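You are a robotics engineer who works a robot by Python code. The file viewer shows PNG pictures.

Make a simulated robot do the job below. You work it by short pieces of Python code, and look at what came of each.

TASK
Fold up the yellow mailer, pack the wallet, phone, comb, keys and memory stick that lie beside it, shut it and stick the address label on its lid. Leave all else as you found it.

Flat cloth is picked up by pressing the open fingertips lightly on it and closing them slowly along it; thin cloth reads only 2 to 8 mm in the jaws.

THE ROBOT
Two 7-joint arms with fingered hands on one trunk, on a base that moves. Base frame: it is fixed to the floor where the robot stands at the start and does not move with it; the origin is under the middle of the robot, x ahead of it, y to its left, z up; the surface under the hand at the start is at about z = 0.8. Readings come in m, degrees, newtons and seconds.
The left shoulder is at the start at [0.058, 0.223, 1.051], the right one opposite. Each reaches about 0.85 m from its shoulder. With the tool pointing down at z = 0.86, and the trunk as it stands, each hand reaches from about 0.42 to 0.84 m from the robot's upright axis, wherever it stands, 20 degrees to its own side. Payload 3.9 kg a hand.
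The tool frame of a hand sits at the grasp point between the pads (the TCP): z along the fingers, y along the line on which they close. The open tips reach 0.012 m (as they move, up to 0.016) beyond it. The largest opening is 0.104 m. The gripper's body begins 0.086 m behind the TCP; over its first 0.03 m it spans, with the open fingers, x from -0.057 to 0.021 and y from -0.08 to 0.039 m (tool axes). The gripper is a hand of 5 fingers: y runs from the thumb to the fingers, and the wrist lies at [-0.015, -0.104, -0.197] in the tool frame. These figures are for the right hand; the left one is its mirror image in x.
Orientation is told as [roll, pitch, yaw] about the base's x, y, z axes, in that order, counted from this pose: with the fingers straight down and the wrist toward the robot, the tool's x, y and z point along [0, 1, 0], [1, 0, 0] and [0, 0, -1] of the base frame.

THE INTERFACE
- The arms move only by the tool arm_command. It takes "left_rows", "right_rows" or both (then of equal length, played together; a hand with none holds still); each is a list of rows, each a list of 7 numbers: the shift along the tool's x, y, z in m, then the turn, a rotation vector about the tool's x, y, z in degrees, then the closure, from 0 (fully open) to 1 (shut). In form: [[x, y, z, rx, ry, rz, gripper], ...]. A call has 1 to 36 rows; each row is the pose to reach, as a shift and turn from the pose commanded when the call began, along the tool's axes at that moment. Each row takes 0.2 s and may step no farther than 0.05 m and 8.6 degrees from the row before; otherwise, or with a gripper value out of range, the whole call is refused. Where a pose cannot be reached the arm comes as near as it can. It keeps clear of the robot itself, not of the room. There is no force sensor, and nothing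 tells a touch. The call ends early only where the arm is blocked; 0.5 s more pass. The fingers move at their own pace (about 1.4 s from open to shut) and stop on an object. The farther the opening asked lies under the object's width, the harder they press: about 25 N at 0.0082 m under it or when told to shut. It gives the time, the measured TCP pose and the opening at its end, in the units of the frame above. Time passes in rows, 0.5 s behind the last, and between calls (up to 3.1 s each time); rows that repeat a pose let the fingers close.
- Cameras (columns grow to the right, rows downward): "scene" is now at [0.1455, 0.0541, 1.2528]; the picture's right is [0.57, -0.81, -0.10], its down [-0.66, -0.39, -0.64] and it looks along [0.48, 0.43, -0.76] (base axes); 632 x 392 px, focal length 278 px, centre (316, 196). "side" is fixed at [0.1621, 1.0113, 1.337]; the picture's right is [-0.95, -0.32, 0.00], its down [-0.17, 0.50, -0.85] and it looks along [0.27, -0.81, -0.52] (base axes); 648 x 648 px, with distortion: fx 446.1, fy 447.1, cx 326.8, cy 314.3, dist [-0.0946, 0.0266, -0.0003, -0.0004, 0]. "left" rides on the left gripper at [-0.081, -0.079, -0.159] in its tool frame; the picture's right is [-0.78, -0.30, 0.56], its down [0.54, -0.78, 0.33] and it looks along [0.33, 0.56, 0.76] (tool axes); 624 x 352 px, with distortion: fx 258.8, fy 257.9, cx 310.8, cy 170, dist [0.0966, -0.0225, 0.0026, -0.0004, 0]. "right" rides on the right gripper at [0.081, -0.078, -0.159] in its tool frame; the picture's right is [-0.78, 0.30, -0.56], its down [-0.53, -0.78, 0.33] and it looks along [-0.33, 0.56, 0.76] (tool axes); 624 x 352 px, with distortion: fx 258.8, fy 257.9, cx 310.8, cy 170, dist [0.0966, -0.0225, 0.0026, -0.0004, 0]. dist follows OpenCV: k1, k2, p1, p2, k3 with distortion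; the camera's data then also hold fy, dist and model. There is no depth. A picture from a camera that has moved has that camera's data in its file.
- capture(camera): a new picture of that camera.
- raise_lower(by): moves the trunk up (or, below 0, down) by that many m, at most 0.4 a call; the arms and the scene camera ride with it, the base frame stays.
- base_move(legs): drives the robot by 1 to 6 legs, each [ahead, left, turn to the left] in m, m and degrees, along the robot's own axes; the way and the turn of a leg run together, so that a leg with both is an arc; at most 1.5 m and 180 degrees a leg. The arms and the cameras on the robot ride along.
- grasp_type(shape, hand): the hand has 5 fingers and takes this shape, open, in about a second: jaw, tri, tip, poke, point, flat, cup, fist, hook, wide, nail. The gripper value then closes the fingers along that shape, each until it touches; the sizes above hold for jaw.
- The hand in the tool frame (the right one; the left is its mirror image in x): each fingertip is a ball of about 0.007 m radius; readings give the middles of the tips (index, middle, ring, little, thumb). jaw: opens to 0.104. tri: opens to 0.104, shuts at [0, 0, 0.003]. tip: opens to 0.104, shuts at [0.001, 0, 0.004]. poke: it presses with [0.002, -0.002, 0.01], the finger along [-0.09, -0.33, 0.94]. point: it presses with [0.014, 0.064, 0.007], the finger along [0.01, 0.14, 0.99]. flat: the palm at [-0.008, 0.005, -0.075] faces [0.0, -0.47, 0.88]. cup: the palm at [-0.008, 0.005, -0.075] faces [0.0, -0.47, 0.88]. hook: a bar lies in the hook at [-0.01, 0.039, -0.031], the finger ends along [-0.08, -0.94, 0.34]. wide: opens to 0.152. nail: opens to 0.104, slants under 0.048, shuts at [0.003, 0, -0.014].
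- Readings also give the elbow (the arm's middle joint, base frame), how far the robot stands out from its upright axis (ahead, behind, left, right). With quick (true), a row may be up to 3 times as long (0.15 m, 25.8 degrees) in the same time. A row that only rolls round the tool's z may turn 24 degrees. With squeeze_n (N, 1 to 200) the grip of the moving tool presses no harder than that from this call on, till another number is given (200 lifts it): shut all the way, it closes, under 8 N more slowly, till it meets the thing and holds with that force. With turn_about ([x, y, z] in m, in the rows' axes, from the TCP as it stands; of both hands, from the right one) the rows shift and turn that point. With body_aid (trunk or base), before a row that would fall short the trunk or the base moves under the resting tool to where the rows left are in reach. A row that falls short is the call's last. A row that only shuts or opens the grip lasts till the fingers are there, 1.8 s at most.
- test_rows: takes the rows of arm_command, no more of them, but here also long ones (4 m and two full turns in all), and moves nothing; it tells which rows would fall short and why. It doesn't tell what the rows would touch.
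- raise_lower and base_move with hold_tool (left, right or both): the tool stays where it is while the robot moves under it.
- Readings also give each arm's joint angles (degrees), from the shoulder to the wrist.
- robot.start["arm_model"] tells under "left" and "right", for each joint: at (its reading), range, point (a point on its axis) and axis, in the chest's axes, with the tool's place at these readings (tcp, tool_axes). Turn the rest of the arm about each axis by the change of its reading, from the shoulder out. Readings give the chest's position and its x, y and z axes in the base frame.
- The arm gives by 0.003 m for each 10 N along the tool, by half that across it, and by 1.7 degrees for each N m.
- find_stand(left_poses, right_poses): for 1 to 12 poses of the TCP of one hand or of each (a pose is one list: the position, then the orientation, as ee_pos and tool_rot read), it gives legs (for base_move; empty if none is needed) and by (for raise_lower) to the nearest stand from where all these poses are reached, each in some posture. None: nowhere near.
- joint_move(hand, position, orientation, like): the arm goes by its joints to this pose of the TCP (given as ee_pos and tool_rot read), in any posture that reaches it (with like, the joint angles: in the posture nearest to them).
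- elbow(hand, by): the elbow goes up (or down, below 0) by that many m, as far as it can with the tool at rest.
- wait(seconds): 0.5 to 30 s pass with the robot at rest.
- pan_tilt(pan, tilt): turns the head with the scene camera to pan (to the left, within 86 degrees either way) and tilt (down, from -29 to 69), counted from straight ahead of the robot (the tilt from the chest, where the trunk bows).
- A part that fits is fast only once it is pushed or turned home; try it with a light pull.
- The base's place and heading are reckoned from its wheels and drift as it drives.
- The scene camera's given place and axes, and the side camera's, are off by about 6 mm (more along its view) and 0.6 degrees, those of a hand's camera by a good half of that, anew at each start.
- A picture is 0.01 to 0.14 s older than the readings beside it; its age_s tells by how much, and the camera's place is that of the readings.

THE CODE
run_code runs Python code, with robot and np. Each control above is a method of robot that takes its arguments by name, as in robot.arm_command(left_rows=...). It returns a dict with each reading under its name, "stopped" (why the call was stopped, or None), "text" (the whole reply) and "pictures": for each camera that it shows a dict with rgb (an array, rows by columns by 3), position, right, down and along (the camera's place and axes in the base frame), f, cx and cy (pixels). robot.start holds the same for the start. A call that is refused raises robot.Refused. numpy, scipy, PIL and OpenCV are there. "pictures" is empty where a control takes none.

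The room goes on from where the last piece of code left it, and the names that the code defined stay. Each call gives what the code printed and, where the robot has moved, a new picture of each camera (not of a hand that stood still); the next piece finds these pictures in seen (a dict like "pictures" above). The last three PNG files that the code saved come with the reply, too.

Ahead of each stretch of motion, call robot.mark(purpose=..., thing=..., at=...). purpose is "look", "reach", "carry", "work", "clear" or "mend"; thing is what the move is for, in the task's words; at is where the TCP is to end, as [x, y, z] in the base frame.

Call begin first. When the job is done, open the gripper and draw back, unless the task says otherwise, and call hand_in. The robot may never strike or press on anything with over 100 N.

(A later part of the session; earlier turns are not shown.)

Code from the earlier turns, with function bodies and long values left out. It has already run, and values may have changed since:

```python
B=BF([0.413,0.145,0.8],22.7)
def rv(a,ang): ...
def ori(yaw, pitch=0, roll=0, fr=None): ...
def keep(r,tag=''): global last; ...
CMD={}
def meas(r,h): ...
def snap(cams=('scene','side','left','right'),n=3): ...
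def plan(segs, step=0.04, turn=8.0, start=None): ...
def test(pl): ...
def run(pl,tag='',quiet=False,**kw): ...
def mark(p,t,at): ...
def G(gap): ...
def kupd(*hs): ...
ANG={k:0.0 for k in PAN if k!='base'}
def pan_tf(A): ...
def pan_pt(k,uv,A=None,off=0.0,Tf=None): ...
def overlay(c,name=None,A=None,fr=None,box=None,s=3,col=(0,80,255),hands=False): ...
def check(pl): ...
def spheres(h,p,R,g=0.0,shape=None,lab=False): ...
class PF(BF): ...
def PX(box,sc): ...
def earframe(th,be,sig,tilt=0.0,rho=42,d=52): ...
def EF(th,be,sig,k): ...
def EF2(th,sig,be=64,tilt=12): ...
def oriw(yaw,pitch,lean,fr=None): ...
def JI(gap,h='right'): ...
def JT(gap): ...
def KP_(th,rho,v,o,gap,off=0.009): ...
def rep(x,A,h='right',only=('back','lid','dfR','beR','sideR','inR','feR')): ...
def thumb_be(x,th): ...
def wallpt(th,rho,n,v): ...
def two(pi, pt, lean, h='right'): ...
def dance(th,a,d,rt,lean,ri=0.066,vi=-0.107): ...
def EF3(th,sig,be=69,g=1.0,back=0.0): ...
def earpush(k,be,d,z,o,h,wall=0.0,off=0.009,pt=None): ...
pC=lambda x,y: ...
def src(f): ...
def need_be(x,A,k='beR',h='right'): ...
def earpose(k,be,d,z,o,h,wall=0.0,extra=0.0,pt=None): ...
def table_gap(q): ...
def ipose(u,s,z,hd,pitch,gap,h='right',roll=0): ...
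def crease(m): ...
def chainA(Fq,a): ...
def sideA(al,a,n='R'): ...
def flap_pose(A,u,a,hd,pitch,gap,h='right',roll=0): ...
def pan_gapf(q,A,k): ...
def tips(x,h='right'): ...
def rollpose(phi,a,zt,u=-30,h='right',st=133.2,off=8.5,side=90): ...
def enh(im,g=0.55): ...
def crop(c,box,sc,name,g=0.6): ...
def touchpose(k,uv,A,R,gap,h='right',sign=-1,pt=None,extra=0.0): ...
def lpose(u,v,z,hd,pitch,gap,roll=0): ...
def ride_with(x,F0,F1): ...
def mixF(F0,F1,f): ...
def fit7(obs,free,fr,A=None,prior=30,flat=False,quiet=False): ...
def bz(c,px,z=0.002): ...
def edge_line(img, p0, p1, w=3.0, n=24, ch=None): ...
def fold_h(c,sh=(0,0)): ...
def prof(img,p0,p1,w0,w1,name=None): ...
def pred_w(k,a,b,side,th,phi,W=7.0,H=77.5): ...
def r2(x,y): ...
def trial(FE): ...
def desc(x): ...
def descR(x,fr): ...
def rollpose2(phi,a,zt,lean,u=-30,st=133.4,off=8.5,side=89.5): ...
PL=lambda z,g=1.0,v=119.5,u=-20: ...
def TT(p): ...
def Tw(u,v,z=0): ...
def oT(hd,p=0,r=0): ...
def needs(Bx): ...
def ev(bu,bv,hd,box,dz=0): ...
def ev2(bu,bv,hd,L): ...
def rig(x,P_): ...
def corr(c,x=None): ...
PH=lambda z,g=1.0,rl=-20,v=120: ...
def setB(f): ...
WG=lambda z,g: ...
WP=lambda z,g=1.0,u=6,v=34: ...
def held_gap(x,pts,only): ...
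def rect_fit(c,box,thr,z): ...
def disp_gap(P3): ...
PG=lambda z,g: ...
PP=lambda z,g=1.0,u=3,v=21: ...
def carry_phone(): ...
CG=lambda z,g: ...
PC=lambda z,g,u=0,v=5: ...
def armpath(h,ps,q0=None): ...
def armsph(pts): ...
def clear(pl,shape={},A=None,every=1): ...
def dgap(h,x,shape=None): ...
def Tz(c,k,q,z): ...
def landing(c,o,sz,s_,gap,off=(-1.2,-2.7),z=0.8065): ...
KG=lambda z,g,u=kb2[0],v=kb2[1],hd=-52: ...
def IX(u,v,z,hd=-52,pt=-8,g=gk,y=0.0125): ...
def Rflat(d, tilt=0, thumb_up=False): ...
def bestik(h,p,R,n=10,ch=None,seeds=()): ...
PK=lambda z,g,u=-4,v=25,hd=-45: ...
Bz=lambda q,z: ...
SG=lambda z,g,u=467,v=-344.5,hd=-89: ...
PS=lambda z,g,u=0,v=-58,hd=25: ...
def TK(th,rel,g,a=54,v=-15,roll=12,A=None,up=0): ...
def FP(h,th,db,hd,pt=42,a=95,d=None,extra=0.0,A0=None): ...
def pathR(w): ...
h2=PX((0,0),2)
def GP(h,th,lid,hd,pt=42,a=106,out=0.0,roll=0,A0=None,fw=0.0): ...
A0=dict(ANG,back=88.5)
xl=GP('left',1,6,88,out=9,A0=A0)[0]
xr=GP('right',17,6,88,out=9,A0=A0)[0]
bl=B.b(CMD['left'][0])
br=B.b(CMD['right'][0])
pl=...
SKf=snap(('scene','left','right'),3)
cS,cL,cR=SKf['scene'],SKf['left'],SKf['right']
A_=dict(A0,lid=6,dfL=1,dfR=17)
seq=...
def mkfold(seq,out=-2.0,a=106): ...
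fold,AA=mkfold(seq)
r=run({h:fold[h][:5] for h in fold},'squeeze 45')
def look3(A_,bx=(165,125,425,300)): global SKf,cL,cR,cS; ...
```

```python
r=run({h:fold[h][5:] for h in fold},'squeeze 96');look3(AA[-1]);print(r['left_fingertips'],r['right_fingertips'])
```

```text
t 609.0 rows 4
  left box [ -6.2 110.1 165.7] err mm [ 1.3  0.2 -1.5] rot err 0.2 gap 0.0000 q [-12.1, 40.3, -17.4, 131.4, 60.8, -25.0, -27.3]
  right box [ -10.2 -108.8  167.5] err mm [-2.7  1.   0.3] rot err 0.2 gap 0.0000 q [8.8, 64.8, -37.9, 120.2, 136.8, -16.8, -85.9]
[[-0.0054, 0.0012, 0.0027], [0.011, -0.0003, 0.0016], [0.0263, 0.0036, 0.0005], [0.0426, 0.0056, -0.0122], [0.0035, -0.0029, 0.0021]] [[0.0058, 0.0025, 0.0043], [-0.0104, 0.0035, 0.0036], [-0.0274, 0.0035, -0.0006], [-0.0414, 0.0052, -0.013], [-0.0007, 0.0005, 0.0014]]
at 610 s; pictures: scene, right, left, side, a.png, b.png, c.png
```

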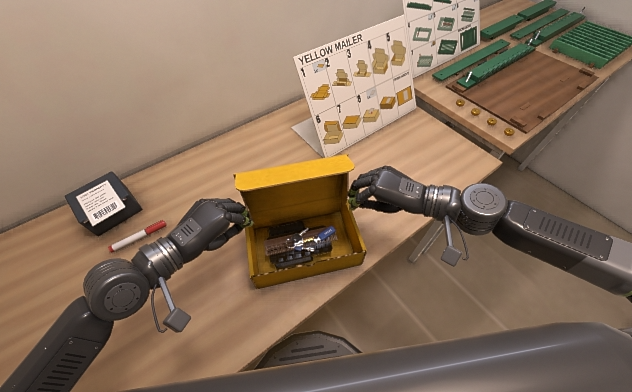

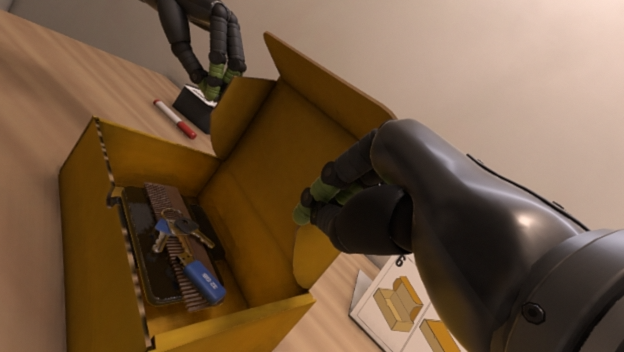

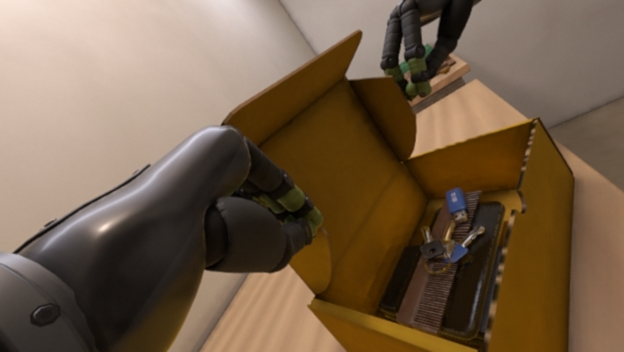

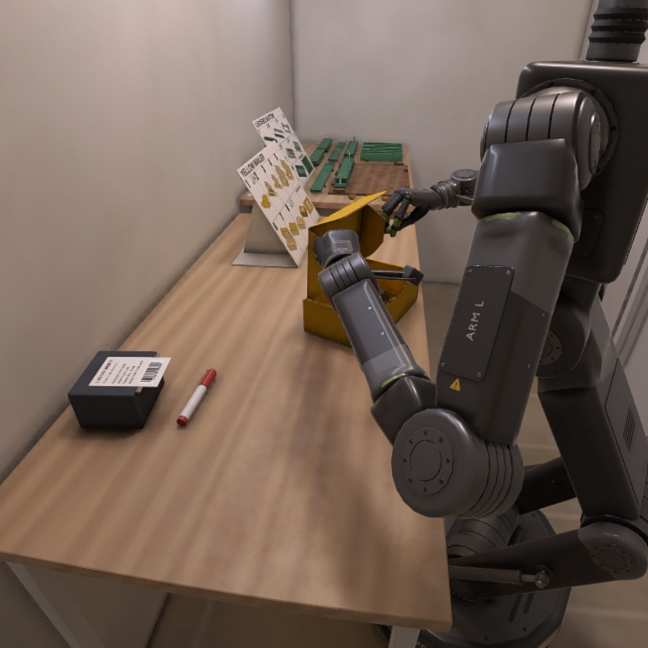

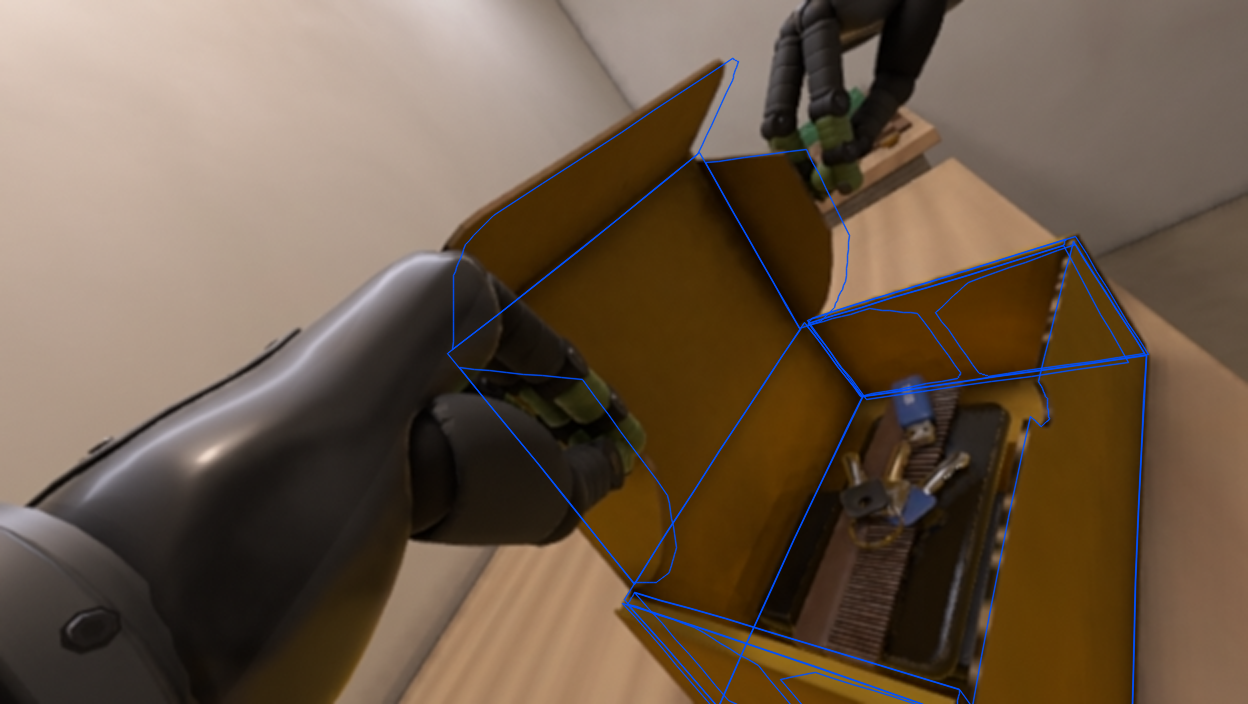

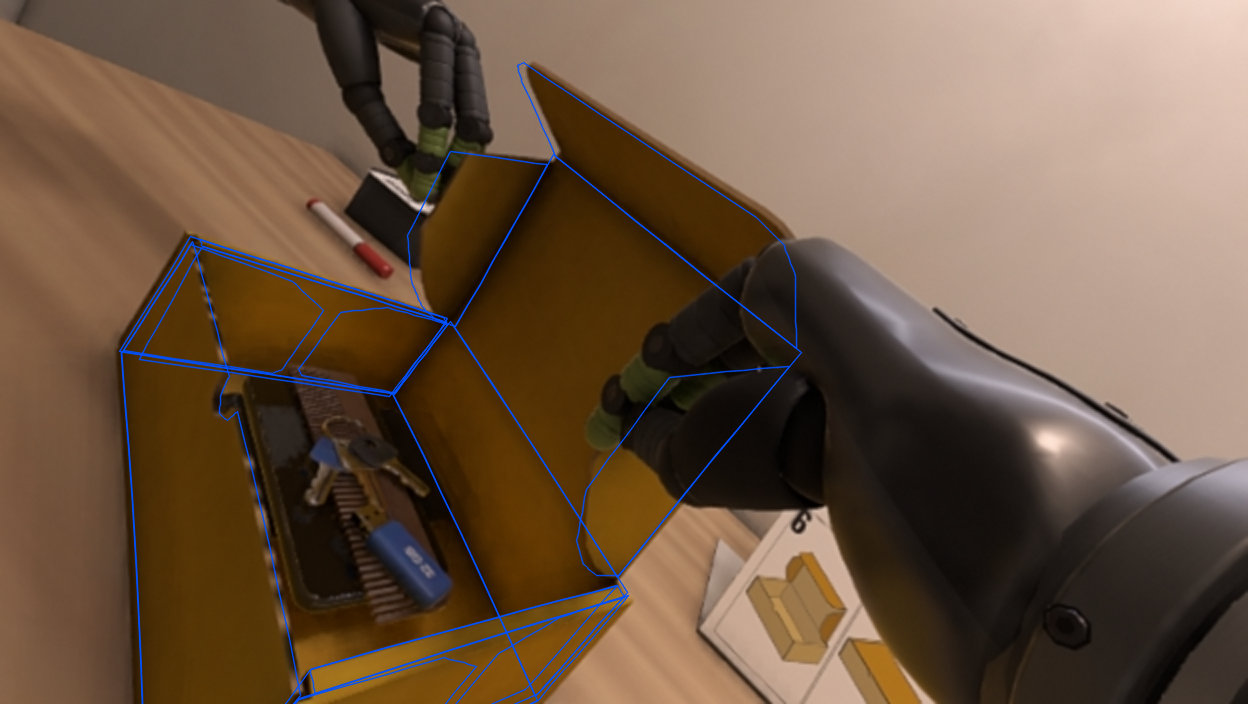

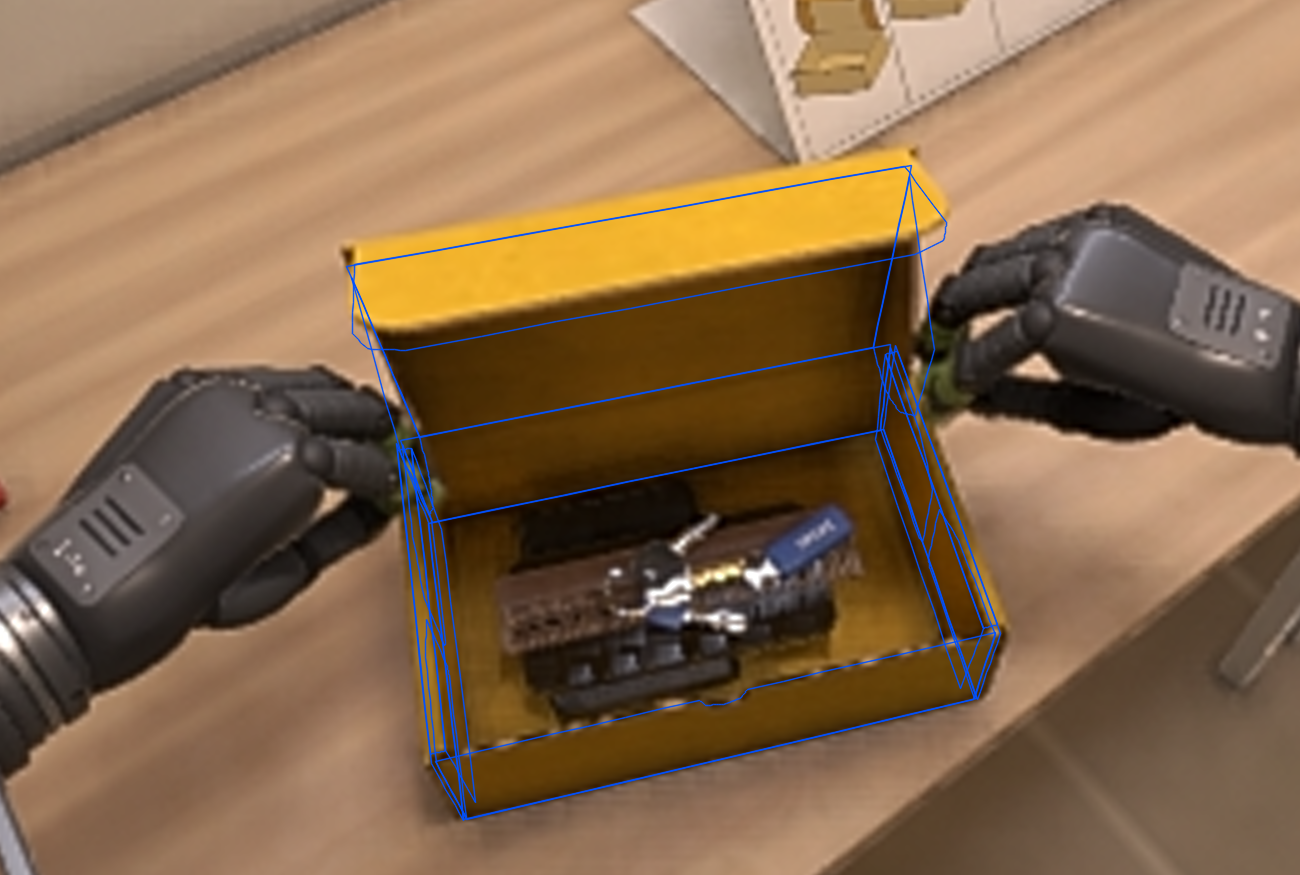

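```python
s6=PX((165,125),5)
obs=[(cS,'lid',(309,113),s6(344,248)),(cS,'lid',(309,-113),s6(916,150)),(cS,'tuck',(378,99),s6(368,325)),(cS,'tuck',(378,-99),s6(940,222)),
(cL,'dfR',(280,-183),h2(785,155)),(cL,'dfR',(221,-183),h2(830,232)),(cL,'lid',(309,-113),h2(692,153)),(cL,'tuck',(378,-99),h2(722,61)),
(cR,'dfL',(280,183),h2(468,153)),(cR,'dfL',(221,183),h2(424,228)),(cR,'lid',(309,113),h2(560,156)),(cR,'tuck',(378,99),h2(528,65)),
(cL,'front',(-156,-122),h2(1077,235)),(cR,'front',(-156,122),h2(190,234)),(cL,'back',(157,122),h2(617,610)),(cR,'back',(157,-122),h2(630,600)),(cL,'front',(-79,-122),h2(1148,355)),(cR,'front',(-79,122),h2(120,350)),(cS,'front',(-156,122),s6(428,764)),(cS,'front',(-156,-122),s6(1004,633))]
f_,A_=fit7(obs,['back','lid','tuck','dfL','dfR'],PF(B.c,B.R),A=dict(ANG,lid=5,dfL=100,dfR=100),flat=True);print(np.round(B.b(f_.c)*1000,1))
for h in CMD:
    p,R=meas(last,h);print(h,np.round(B.b(np.array(last[h+'_fingertips'])@R.T+p)*1000).tolist(),np.round(pan_pt('df'+h[0].upper(),[263,183*(1 if h=='left' else -1)],A_)*1000))
crop(cL,(340,20,460,140),8,'a.png',0.5);crop(cR,(170,20,290,140),8,'b.png',0.5)
```

```text
T [395.4646  81.3774   1.9962] rpy [  0.   -0.1 -11.9] {'back': '87.2±1.2', 'lid': '6.7±1.7', 'tuck': '61.7±1.0', 'dfL': '101.4±1.6', 'dfR': '104.0±1.5'} res [0.3 1.9 1.5 2.6 0.6 3.1 0.5 0.2 0.2 3.6 0.8 1.8 1.2 1.4 6.5 5.5 0.9 0.5 1.1 1.8]
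[-1.7  0.6  2. ]
left [[-9.0, 105.0, 165.0], [3.0, 116.0, 164.0], [17.0, 123.0, 168.0], [26.0, 138.0, 179.0], [-4.0, 113.0, 162.0]] [  7.  99. 180.]
right [[-12.0, -102.0, 166.0], [1.0, -111.0, 167.0], [13.0, -123.0, 170.0], [21.0, -137.0, 181.0], [-9.0, -108.0, 167.0]] [  8. -96. 180.]
at 610 s; pictures: a.png, b.png
```

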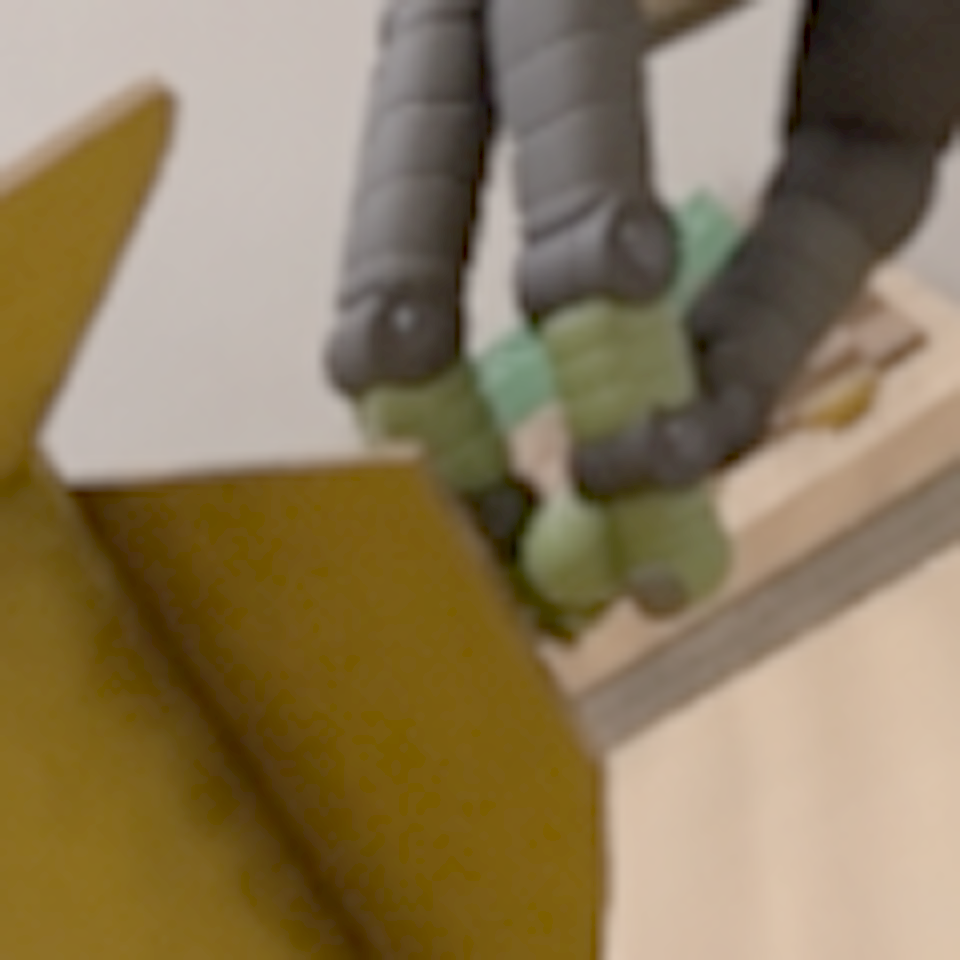

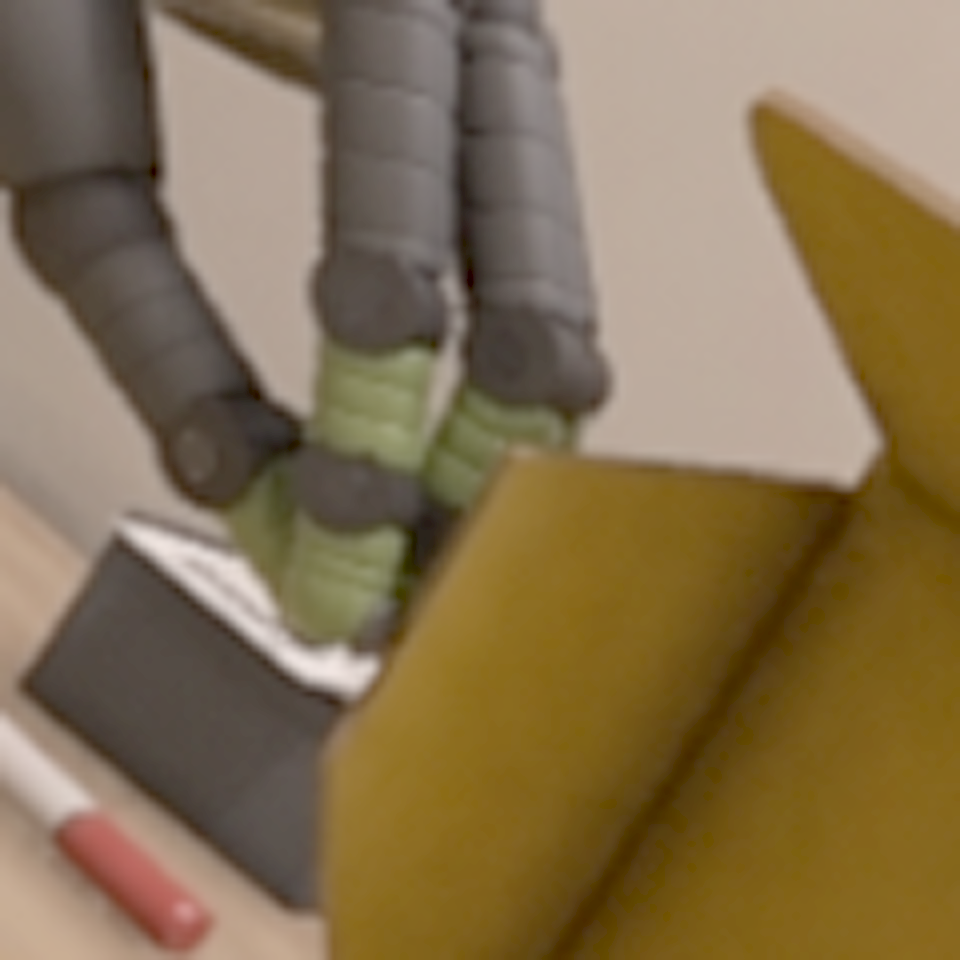

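```python
setB(f_);ANG.update(A_);Ac=dict(ANG)
cp={};R00={}
for h,s in(('left',1),('right',-1)):
    k='df'+h[0].upper();w=B.w(pan_pt(k,[157+120,s*180],Ac,off=-1.5));cp[h]=CMD[h][1].T@(w-CMD[h][0]);R00[h]=CMD[h][1];print(h,np.round(cp[h]*1000,1))
def LP(h,dl,th,dh,ro):
    s=1 if h=='left' else -1;k='df'+h[0].upper();A=dict(Ac,lid=Ac['lid']+dl);A[k]=th
    R=B.R@rv([0,1,0],-ro)@rv([0,0,1],-s*dh)@B.R.T@R00[h]
    return (B.w(pan_pt(k,[157+120,s*180],A,off=-1.5))-R@cp[h],R,1.0),A
seq=[(4,0,4,2),(10,0,8,5),(17,0,12,8),(24,0,15,12),(31,0,15,16),(37,0,15,19)]
fold={'left':[],'right':[]};AA=[]
for dl,_,dh,ro in seq:
    for h in fold:
        x,A_=LP(h,dl,101,dh,ro);fold[h].append(x)
    AA.append(dict(A_,dfL=101,dfR=101))
for h in fold:
    ap=armpath(h,fold[h])
    for x,A_,a1 in zip(fold[h],AA,ap): print(h,np.round(B.b(x[0])*1000),rep(x,A_,h,only=('lid','tuck','df'+h[0].upper(),'strip'+h[0].upper(),'front')),'m%.0f e%.3f'%(a1[2],a1[1]),a1[0].round())
t=test(fold)
if 'short' not in t['text']:
    mark('work','mailer lid',fold['left'][-1][0])
    r=run({h:fold[h][:4] for h in fold},'lid 28');look3(AA[3])
```

```text
left [ 7.5 29.  -9.6]
right [-5.2 31.5 -7.4]
left [-13. 111. 161.] low 146 thumb | front 87th lid 41fi tuck 27fi dfL 2fi stripL 66th m15 e0.000 [ -9.  48. -24. 129.  74. -17. -38.]
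left [-21. 112. 152.] low 136 thumb | front 75th lid 37fi tuck 26fi dfL 2fi stripL 56th m17 e0.000 [ -6.  54. -31. 127. 100. -11. -65.]
left [-31. 113. 139.] low 123 thumb | front 60th lid 33fi tuck 24fi dfL 2fi stripL 43th m20 e0.000 [-11.  49. -24. 124. 110. -21. -82.]
left [-38. 113. 125.] low 110 thumb | front 46th lid 30fi tuck 23fi dfL 2fi stripL 30th m23 e0.000 [-14.  44. -20. 121. 113. -28. -93.]
left [-45. 113. 110.] low 95 thumb | front 31th lid 29fi tuck 22fi dfL 3fi stripL 15th m25 e0.000 [ -18.   40.  -18.  119.  115.  -31. -104.]
left [-49. 113.  97.] low 81 thumb | front 20th lid 29fi tuck 21fi dfL 3fi stripL 1th m27 e0.000 [ -20.   36.  -16.  117.  117.  -34. -111.]
right [ -12. -115.  161.] low 146 thumb | front 88th lid 43fi tuck 30fi dfR 6fi stripR 66th m26 e0.000 [  6.  63. -34. 117. 138. -25. -91.]
right [ -21. -116.  152.] low 136 thumb | front 76th lid 39fi tuck 28fi dfR 6fi stripR 56th m24 e0.000 [  3.  60. -31. 114. 140. -31. -98.]
right [ -30. -117.  139.] low 124 thumb | front 61th lid 35fi tuck 26fi dfR 6fi stripR 44th m24 e0.000 [   2.   58.  -29.  111.  140.  -37. -104.]
right [ -37. -117.  125.] low 110 thumb | front 47th lid 31fi tuck 25fi dfR 6fi stripR 30th m24 e0.000 [  -0.   56.  -28.  109.  140.  -42. -110.]
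right [ -44. -117.  110.] low 95 thumb | front 32th lid 31fi tuck 24fi dfR 6fi stripR 15th m23 e0.000 [  -4.   54.  -25.  107.  141.  -44. -118.]
right [ -48. -117.   97.] low 82 thumb | front 22th lid 30fi tuck 24fi dfR 6fi stripR 2th m23 e0.000 [  -6.   51.  -24.  105.  141.  -46. -123.]
TEST 6 every row is in reach
left fingertips at the last pose, as now bent (base frame): [[0.351, 0.272, 0.896], [0.364, 0.276, 0.899], [0.377, 0.279, 0.908], [0.388, 0.288, 0.922], [0.358, 0.278, 0.897]]
right fingertips at the last pose, as now bent (base frame): [[0.3, 0.054, 0.891], [0.316, 0.05, 0.9], [0.328, 0.041, 0.908], [0.333, 0.028, 0.921], [0.305, 0.055, 0.903]]
t 612.1 rows 4
  left box [-40.1 111.9 124.6] err mm [-1.9 -1.4 -0.6] rot err 0.3 gap 0.0000 q [-15.0, 43.8, -19.9, 122.0, 111.9, -27.8, -92.6]
  right box [ -37.1 -115.4  125.7] err mm [0.1 1.9 0.4] rot err 0.1 gap 0.0000 q [-1.0, 55.6, -26.9, 108.8, 139.4, -42.6, -110.0]
at 612 s; pictures: scene, right, left, side, a.png, b.png, c.png
```

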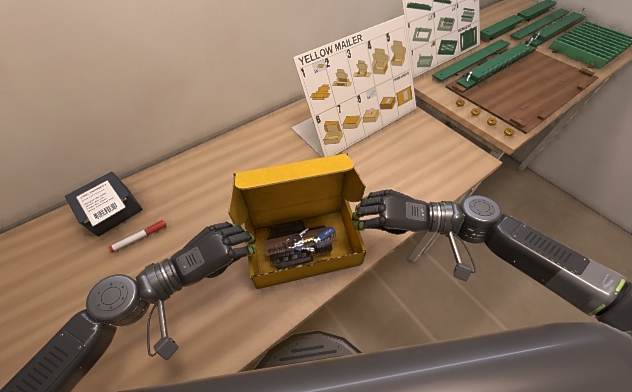

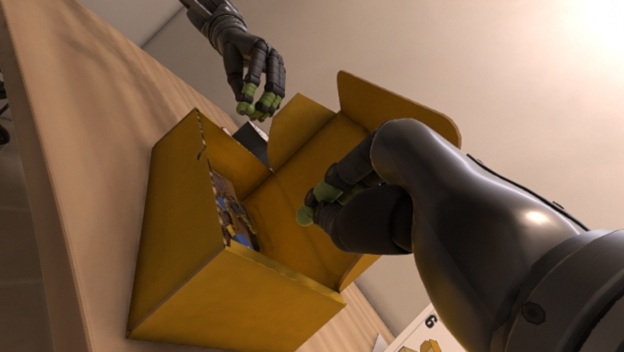

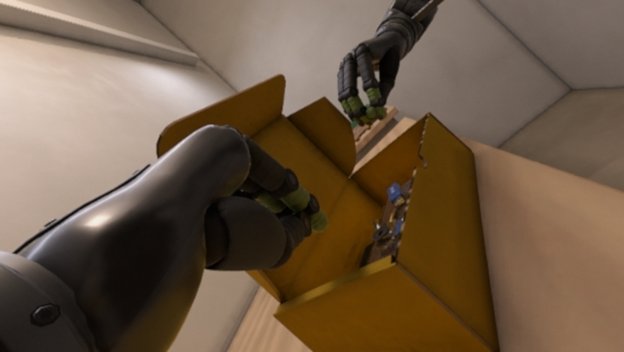

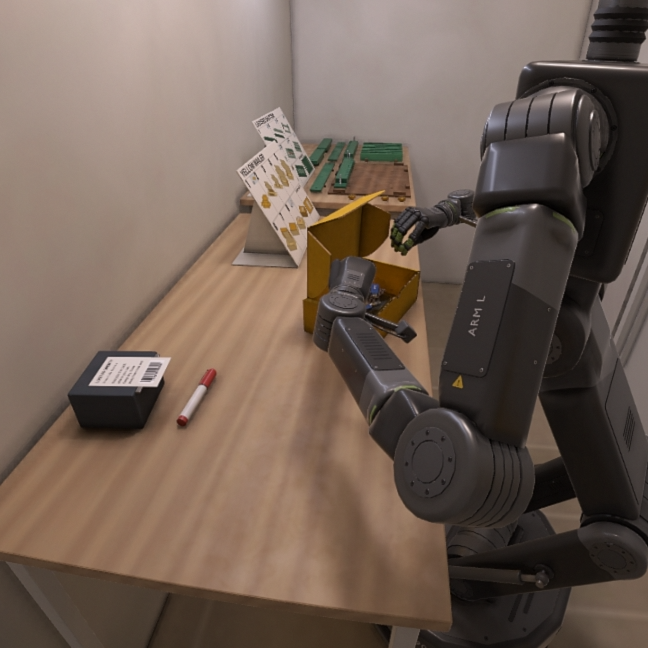

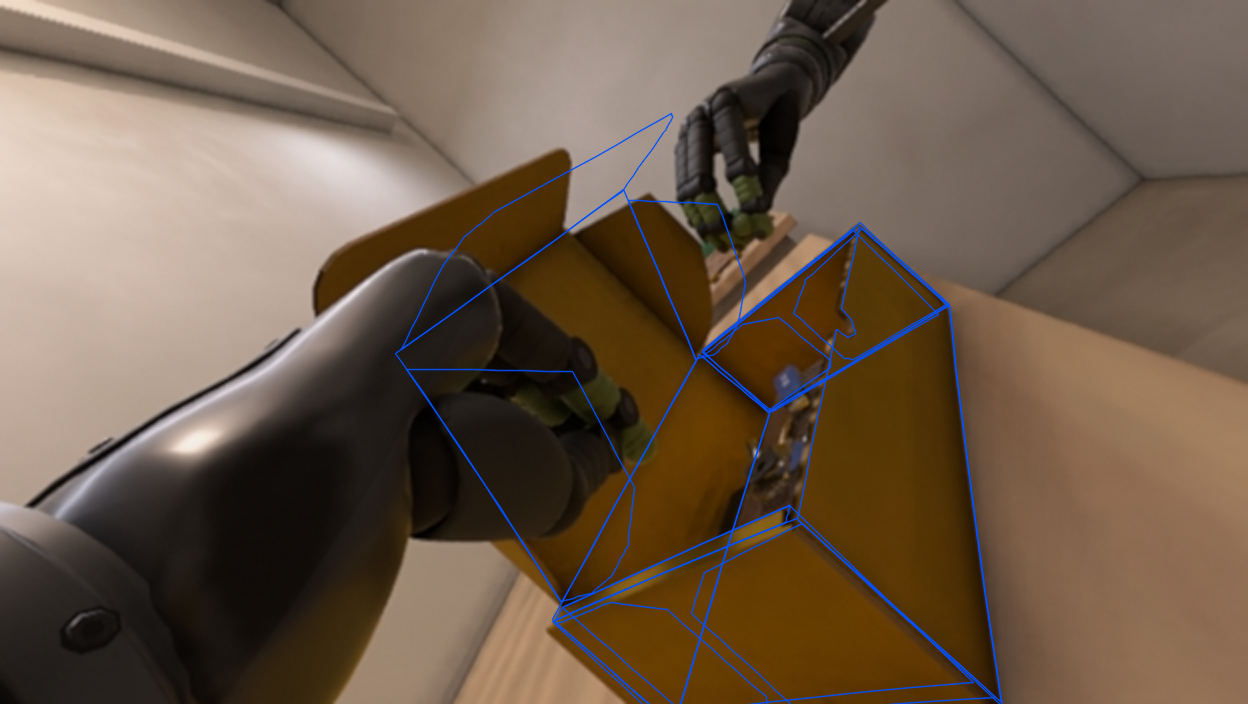

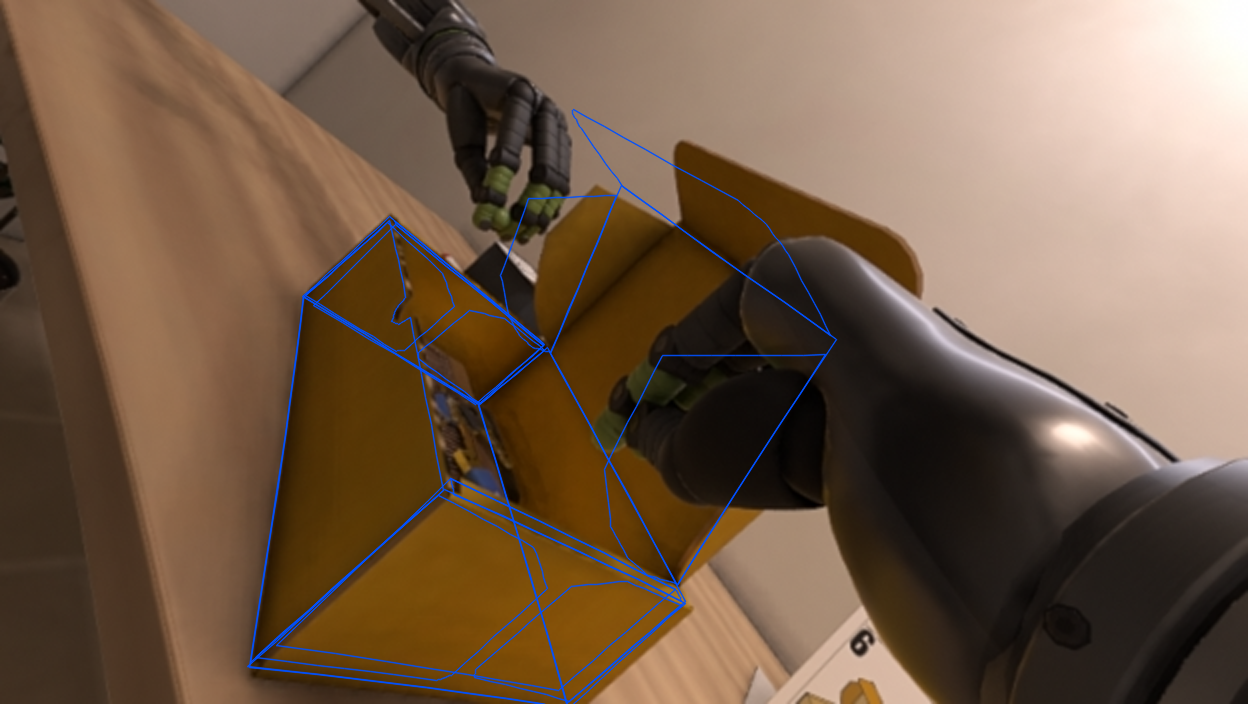

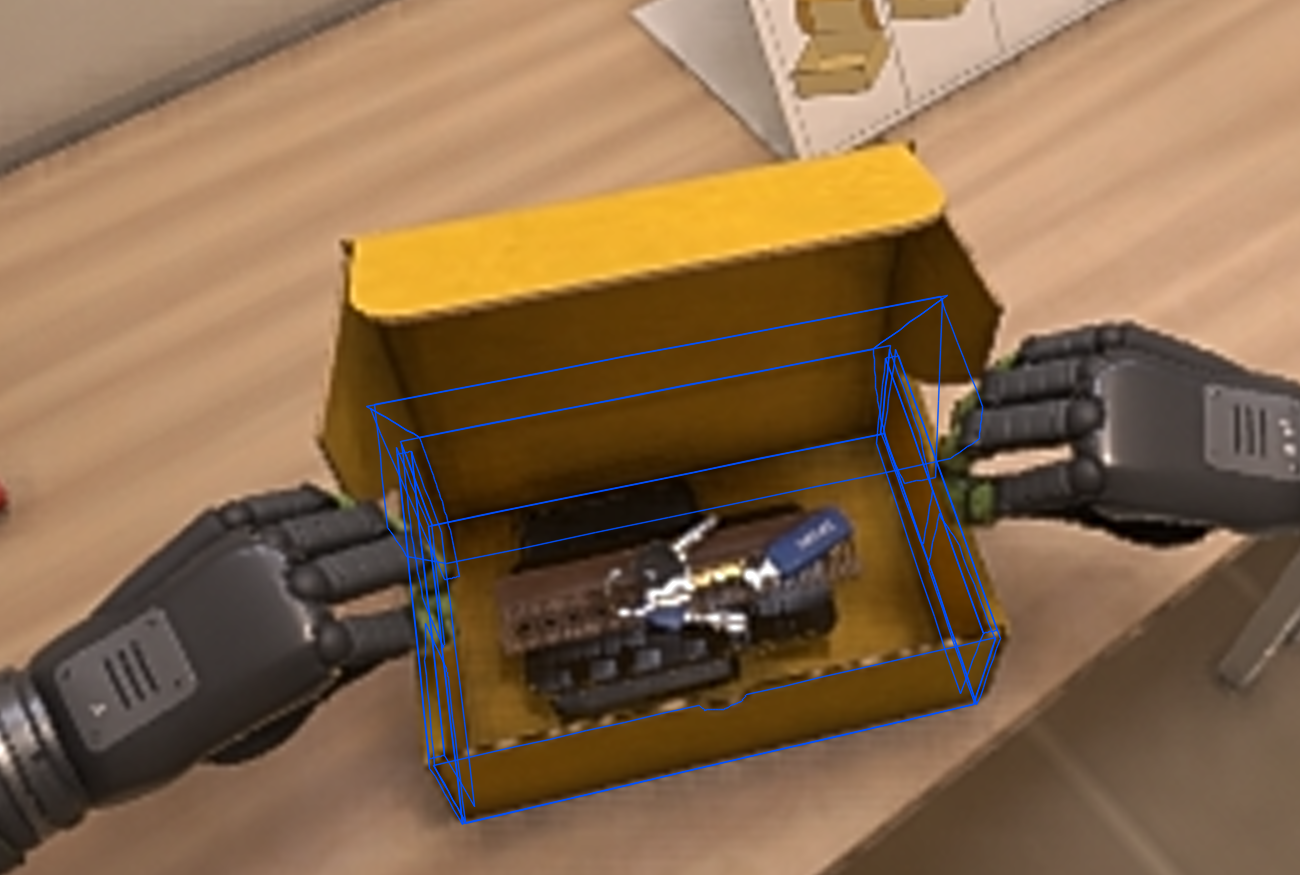

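```python
obs=[(cS,'lid',(309,113),s6(342,242)),(cS,'lid',(309,-113),s6(913,144)),(cS,'tuck',(378,99),s6(368,316)),(cS,'tuck',(378,-99),s6(940,214)),(cS,'dfL',(280,183),s6(319,443)),(cS,'dfR',(280,-183),s6(1001,310)),
(cL,'dfR',(280,-183),h2(650,194)),(cL,'dfR',(221,-183),h2(700,245)),(cL,'lid',(309,-113),h2(565,230)),(cL,'tuck',(378,-99),h2(565,151)),
(cR,'dfL',(280,183),h2(596,186)),(cR,'dfL',(221,183),h2(547,236)),(cR,'lid',(309,113),h2(681,223)),(cR,'tuck',(378,99),h2(680,143)),
(cL,'front',(-156,-122),h2(860,224)),(cR,'front',(-156,122),h2(391,216)),(cL,'front',(-79,-122),h2(949,305)),(cR,'front',(-79,122),h2(304,296)),(cS,'front',(-156,122),s6(428,765)),(cS,'front',(-156,-122),s6(1004,634)),(cL,'lid',(157,-113),h2(700,356)),(cR,'lid',(157,113),h2(548,348))]
f_,A_=fit7(obs,['back','lid','tuck','dfL','dfR'],PF(B.c,B.R),A=dict(ANG,lid=5,dfL=65,dfR=65),flat=True);print(np.round(B.b(f_.c)*1000,1))
setB(f_);ANG.update(A_)
def CUP(h,beta,th,pt=58,de=8,a=112,d=50,fo=0.0,to=0.0,gap=None,back=None):
    # thumb on the dust flap, fingers on the lid's back; fo/to = clearance of fingers / thumb in mm
    s=1 if h=='left' else -1;k='df'+h[0].upper();A=dict(ANG);A['back']=back or ANG['back'];A['lid']=beta+90-A['back'];A['dfL']=A['dfR']=th
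    R=B.R@rv([0,1,0],(90-beta)-de)@B.R.T@ori(-s*90,pt);tp=B.w(pan_pt(k,[157+a,s*(113+d)],A,off=-(10+to)))
    g=0.06 if gap is None else gap
    for i in range(12 if gap is None else 0):
        x=(tp-R@JT(g),R,G(g));q,lab=spheres(h,*x,lab=True);m=(lab=='index')|(lab=='fing');l=(B.b(q[m,:3])-pan_pt('lid',[157,0],A))@(-pan_tf(A)['lid'][0][:,2])-q[m,3]-0.0015
        g=float(np.clip(g-(l.min()-fo/1000)*1.1,0.01,0.104))
    return (tp-R@JT(g),R,G(g)),A
for h in CMD:
    q=np.array(last[h+'_joint angles'])
    for be,th in ((3,65),(3,94),(20,94),(40,94),(56,92)):
        x,A_=CUP(h,be,th);q,e,m,pts=bestik(h,x[0],x[1],n=0,seeds=[q]);
        print(h,be,th,np.round(B.b(x[0])*1000),'gap %.0f'%(104*(1-x[2])),tips(x,h),rep(x,A_,h,only=('lid','back','tuck','df'+h[0].upper(),'strip'+h[0].upper())),'e%.3f m%.0f'%(e,m),q.round())
```

```text
T [394.7732  81.5862   0.9819] rpy [  0.2   0.  -11.8] {'back': '89.5±1.1', 'lid': '2.0±1.6', 'tuck': '62.6±1.1', 'dfL': '72.3±1.8', 'dfR': '71.8±2.3'} res [0.5 1.4 1.9 2.6 0.8 0.6 2.  1.7 0.4 0.9 0.6 1.9 1.  0.6 0.6 1.  0.1 0.6 1.6 1.6 1.  0.7]
[-0.7 -0.1  1. ]
left 3 65 [ 60. 128. 194.] gap 46 (array([ 82., 110., 204.]), array([ 33., 143., 188.])) low 134 wrist | back 74fi lid 1in tuck 20in dfL 1th stripL 74fi e0.000 m29 [ 20.  38. -28.  85. 135. -61. -15.]
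left 3 94 [ 55. 102. 194.] gap 57 (array([ 82.,  80., 205.]), array([ 23., 119., 188.])) low 134 wrist | back 75fi lid 0in tuck 19in dfL 1th stripL 78fi e0.000 m40 [ 17.  31. -21.  87. 124. -63.  -8.]
left 20 94 [ 22. 102. 182.] gap 57 (array([ 45.,  80., 201.]), array([ -6., 119., 167.])) low 128 wrist | back 75fi lid 0in tuck 19in dfL 1th stripL 77fi e0.000 m46 [  9.  26. -13.  93. 118. -67. -23.]
left 40 94 [-10. 102. 156.] gap 57 (array([  5.,  80., 181.]), array([-31., 119., 132.])) low 110 wrist | back 75fi lid 0in tuck 19in dfL 1th stripL 44th e0.000 m44 [  2.  23.  -8.  96. 115. -71. -44.]
left 56 92 [-27. 103. 129.] gap 58 (array([-20.,  82., 157.]), array([-41., 121., 100.])) low 89 wrist | back 75fi lid 1in tuck 19in dfL 1th stripL 11th e0.000 m41 [ -1.  21.  -6.  96. 115. -74. -63.]
right 3 65 [  60. -128.  194.] gap 46 (array([  82., -110.,  204.]), array([  33., -143.,  188.])) low 134 wrist | back 74fi lid 1in tuck 20in dfR 1th stripR 74fi e0.000 m23 [ 36.  36. -39.  64. 141. -79. -20.]
right 3 94 [  55. -102.  194.] gap 57 (array([ 82., -80., 205.]), array([  23., -119.,  188.])) low 134 wrist | back 75fi lid 0in tuck 19in dfR 1th stripR 78fi e0.000 m34 [ 30.  31. -28.  69. 130. -80. -14.]
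right 20 94 [  22. -102.  182.] gap 57 (array([ 45., -80., 201.]), array([  -6., -119.,  167.])) low 128 wrist | back 75fi lid 0in tuck 19in dfR 1th stripR 77fi e0.000 m32 [ 22.  28. -18.  76. 124. -83. -27.]
right 40 94 [ -10. -102.  156.] gap 57 (array([  5., -80., 181.]), array([ -31., -119.,  132.])) low 110 wrist | back 75fi lid 0in tuck 19in dfR 1th stripR 44th e0.000 m29 [ 15.  27. -12.  80. 122. -86. -47.]
right 56 92 [ -27. -103.  129.] gap 58 (array([-20., -82., 157.]), array([ -41., -121.,  100.])) low 89 wrist | back 75fi lid 1in tuck 19in dfR 1th stripR 11th e0.000 m26 [ 11.  25.  -9.  80. 121. -89. -66.]
at 612 s; pictures: none, as the robot has not moved
```

```python
def RC(h,roll,pt,hd=90):
    s=1 if h=='left' else -1;return B.R@rv([0,1,0],-roll)@B.R.T@ori(-s*hd,pt)
g57=G(0.057)
pre={h:CUP(h,2,72,to=6,gap=0.057)[0] for h in CMD}
segs=[]
for p,ro,pt,hd,g in [((-35,165,145),-8,47,78,1.0),((0,200,175),-45,54,86,G(0.035)),((55,190,192),-75,58,90,g57)]:
    segs.append({h:(B.w(np.array([p[0],p[1]*(1 if h=='left' else -1),p[2]])/1000),RC(h,ro,pt,hd),g) for h in CMD})
segs.append(dict(pre,step=0.02))
pl=plan(segs);clear(pl,every=2);t=test(pl)
print(rep(pre['left'],ANG,'left',only=('lid','dfL','tuck')))
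if 'short' not in t['text']:
    mark('mend','mailer lid',pre['left'][0])
    r=run(pl,'to cup');kupd('left','right');look3(ANG)
```

```text
right
  0 [309. -26. 132.] hand dfR 11 arm dfR 184 disp 580 tab 116 e0.0000 m22 [   4.   58.  -29.  105.  142.  -48. -104.]
  2 [298. -56. 145.] hand dfR 28 arm dfR 208 disp 609 tab 129 e0.0000 m19 [ 13.  59. -33.  96. 145. -62. -92.]
  4 [305. -75. 157.] hand dfR 30 arm dfR 220 disp 612 tab 137 e0.0000 m17 [ 21.  57. -37.  87. 147. -70. -78.]
  6 [312. -93. 169.] hand dfR 35 arm dfR 234 disp 617 tab 146 e0.0000 m15 [ 29.  53. -42.  77. 149. -78. -65.]
  8 [ 330. -105.  179.] hand dfR 39 arm dfR 238 disp 611 tab 146 e0.0000 m13 [ 35.  49. -46.  68. 151. -83. -51.]
  10 [ 357. -112.  188.] hand dfR 44 arm dfR 229 disp 597 tab 138 e0.0000 m12 [ 40.  45. -49.  60. 152. -85. -38.]
  12 [ 379. -101.  193.] hand lid 32 arm dfR 211 disp 574 tab 134 e0.0000 m11 [ 42.  42. -51.  58. 153. -83. -29.]
  14 [396. -74. 194.] hand lid 7 arm dfR 186 disp 543 tab 135 e0.0000 m12 [ 42.  41. -52.  62. 152. -78. -26.]
  15 [405. -60. 195.] hand dfR 6 arm dfR 173 disp 527 tab 135 e0.0000 m12 [ 42.  40. -53.  63. 152. -76. -24.]
left
  0 [413. 216. 132.] hand dfL 9 arm dfL 183 disp 275 tab 116 e0.0000 m25 [-13.  47. -17. 119. 118. -34. -89.]
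  2 [427. 247. 145.] hand dfL 28 arm dfL 209 disp 233 tab 129 e0.0000 m30 [ -9.  52. -15. 114. 129. -46. -81.]
  4 [446. 254. 157.] hand dfL 30 arm dfL 220 disp 200 tab 137 e0.0000 m28 [ -2.  53. -18. 107. 136. -52. -70.]
  6 [464. 262. 169.] hand dfL 36 arm dfL 235 disp 168 tab 146 e0.0000 m23 [  4.  53. -22.  99. 141. -59. -59.]
  8 [485. 258. 179.] hand dfL 40 arm dfL 242 disp 142 tab 146 e0.0000 m19 [ 11.  52. -26.  92. 145. -63. -47.]
  10 [508. 242. 188.] hand dfL 44 arm dfL 241 disp 121 tab 138 e0.0000 m17 [ 18.  49. -31.  85. 147. -65. -33.]
  12 [516. 219. 193.] hand lid 32 arm dfL 226 disp 117 tab 134 e0.0000 m17 [ 22.  47. -35.  83. 147. -63. -25.]
  14 [508. 188. 194.] hand lid 7 arm dfL 196 disp 127 tab 135 e0.0000 m19 [ 24.  44. -37.  84. 145. -59. -21.]
  15 [504. 172. 195.] hand lid 7 arm dfL 182 disp 132 tab 135 e0.0000 m20 [ 25.  43. -39.  84. 144. -57. -19.]
TEST 16 every row is in reach
left fingertips at the last pose, as now bent (base frame): [[0.461, 0.266, 1.001], [0.467, 0.262, 0.983], [0.472, 0.263, 0.969], [0.485, 0.269, 0.955], [0.469, 0.264, 0.994]]
right fingertips at the last pose, as now bent (base frame): [[0.41, 0.022, 0.999], [0.417, 0.025, 0.983], [0.421, 0.021, 0.968], [0.43, 0.01, 0.955], [0.422, 0.022, 0.994]]
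low 135 wrist | lid 7in tuck 22in dfL 7th
t 616.5 rows 16
  left box [ 63.1 126.1 194.2] err mm [-1.6  0.1 -0.6] rot err 0.2 gap 0.0558 q [21.2, 40.2, -31.6, 86.0, 137.7, -58.6, -14.7]
  right box [  63.4 -125.7  192.1] err mm [-1.2  0.3 -2.7] rot err 0.2 gap 0.0556 q [35.3, 35.9, -37.6, 64.9, 139.8, -79.6, -18.2]
at 617 s; pictures: scene, right, left, side, a.png, b.png, c.png
```

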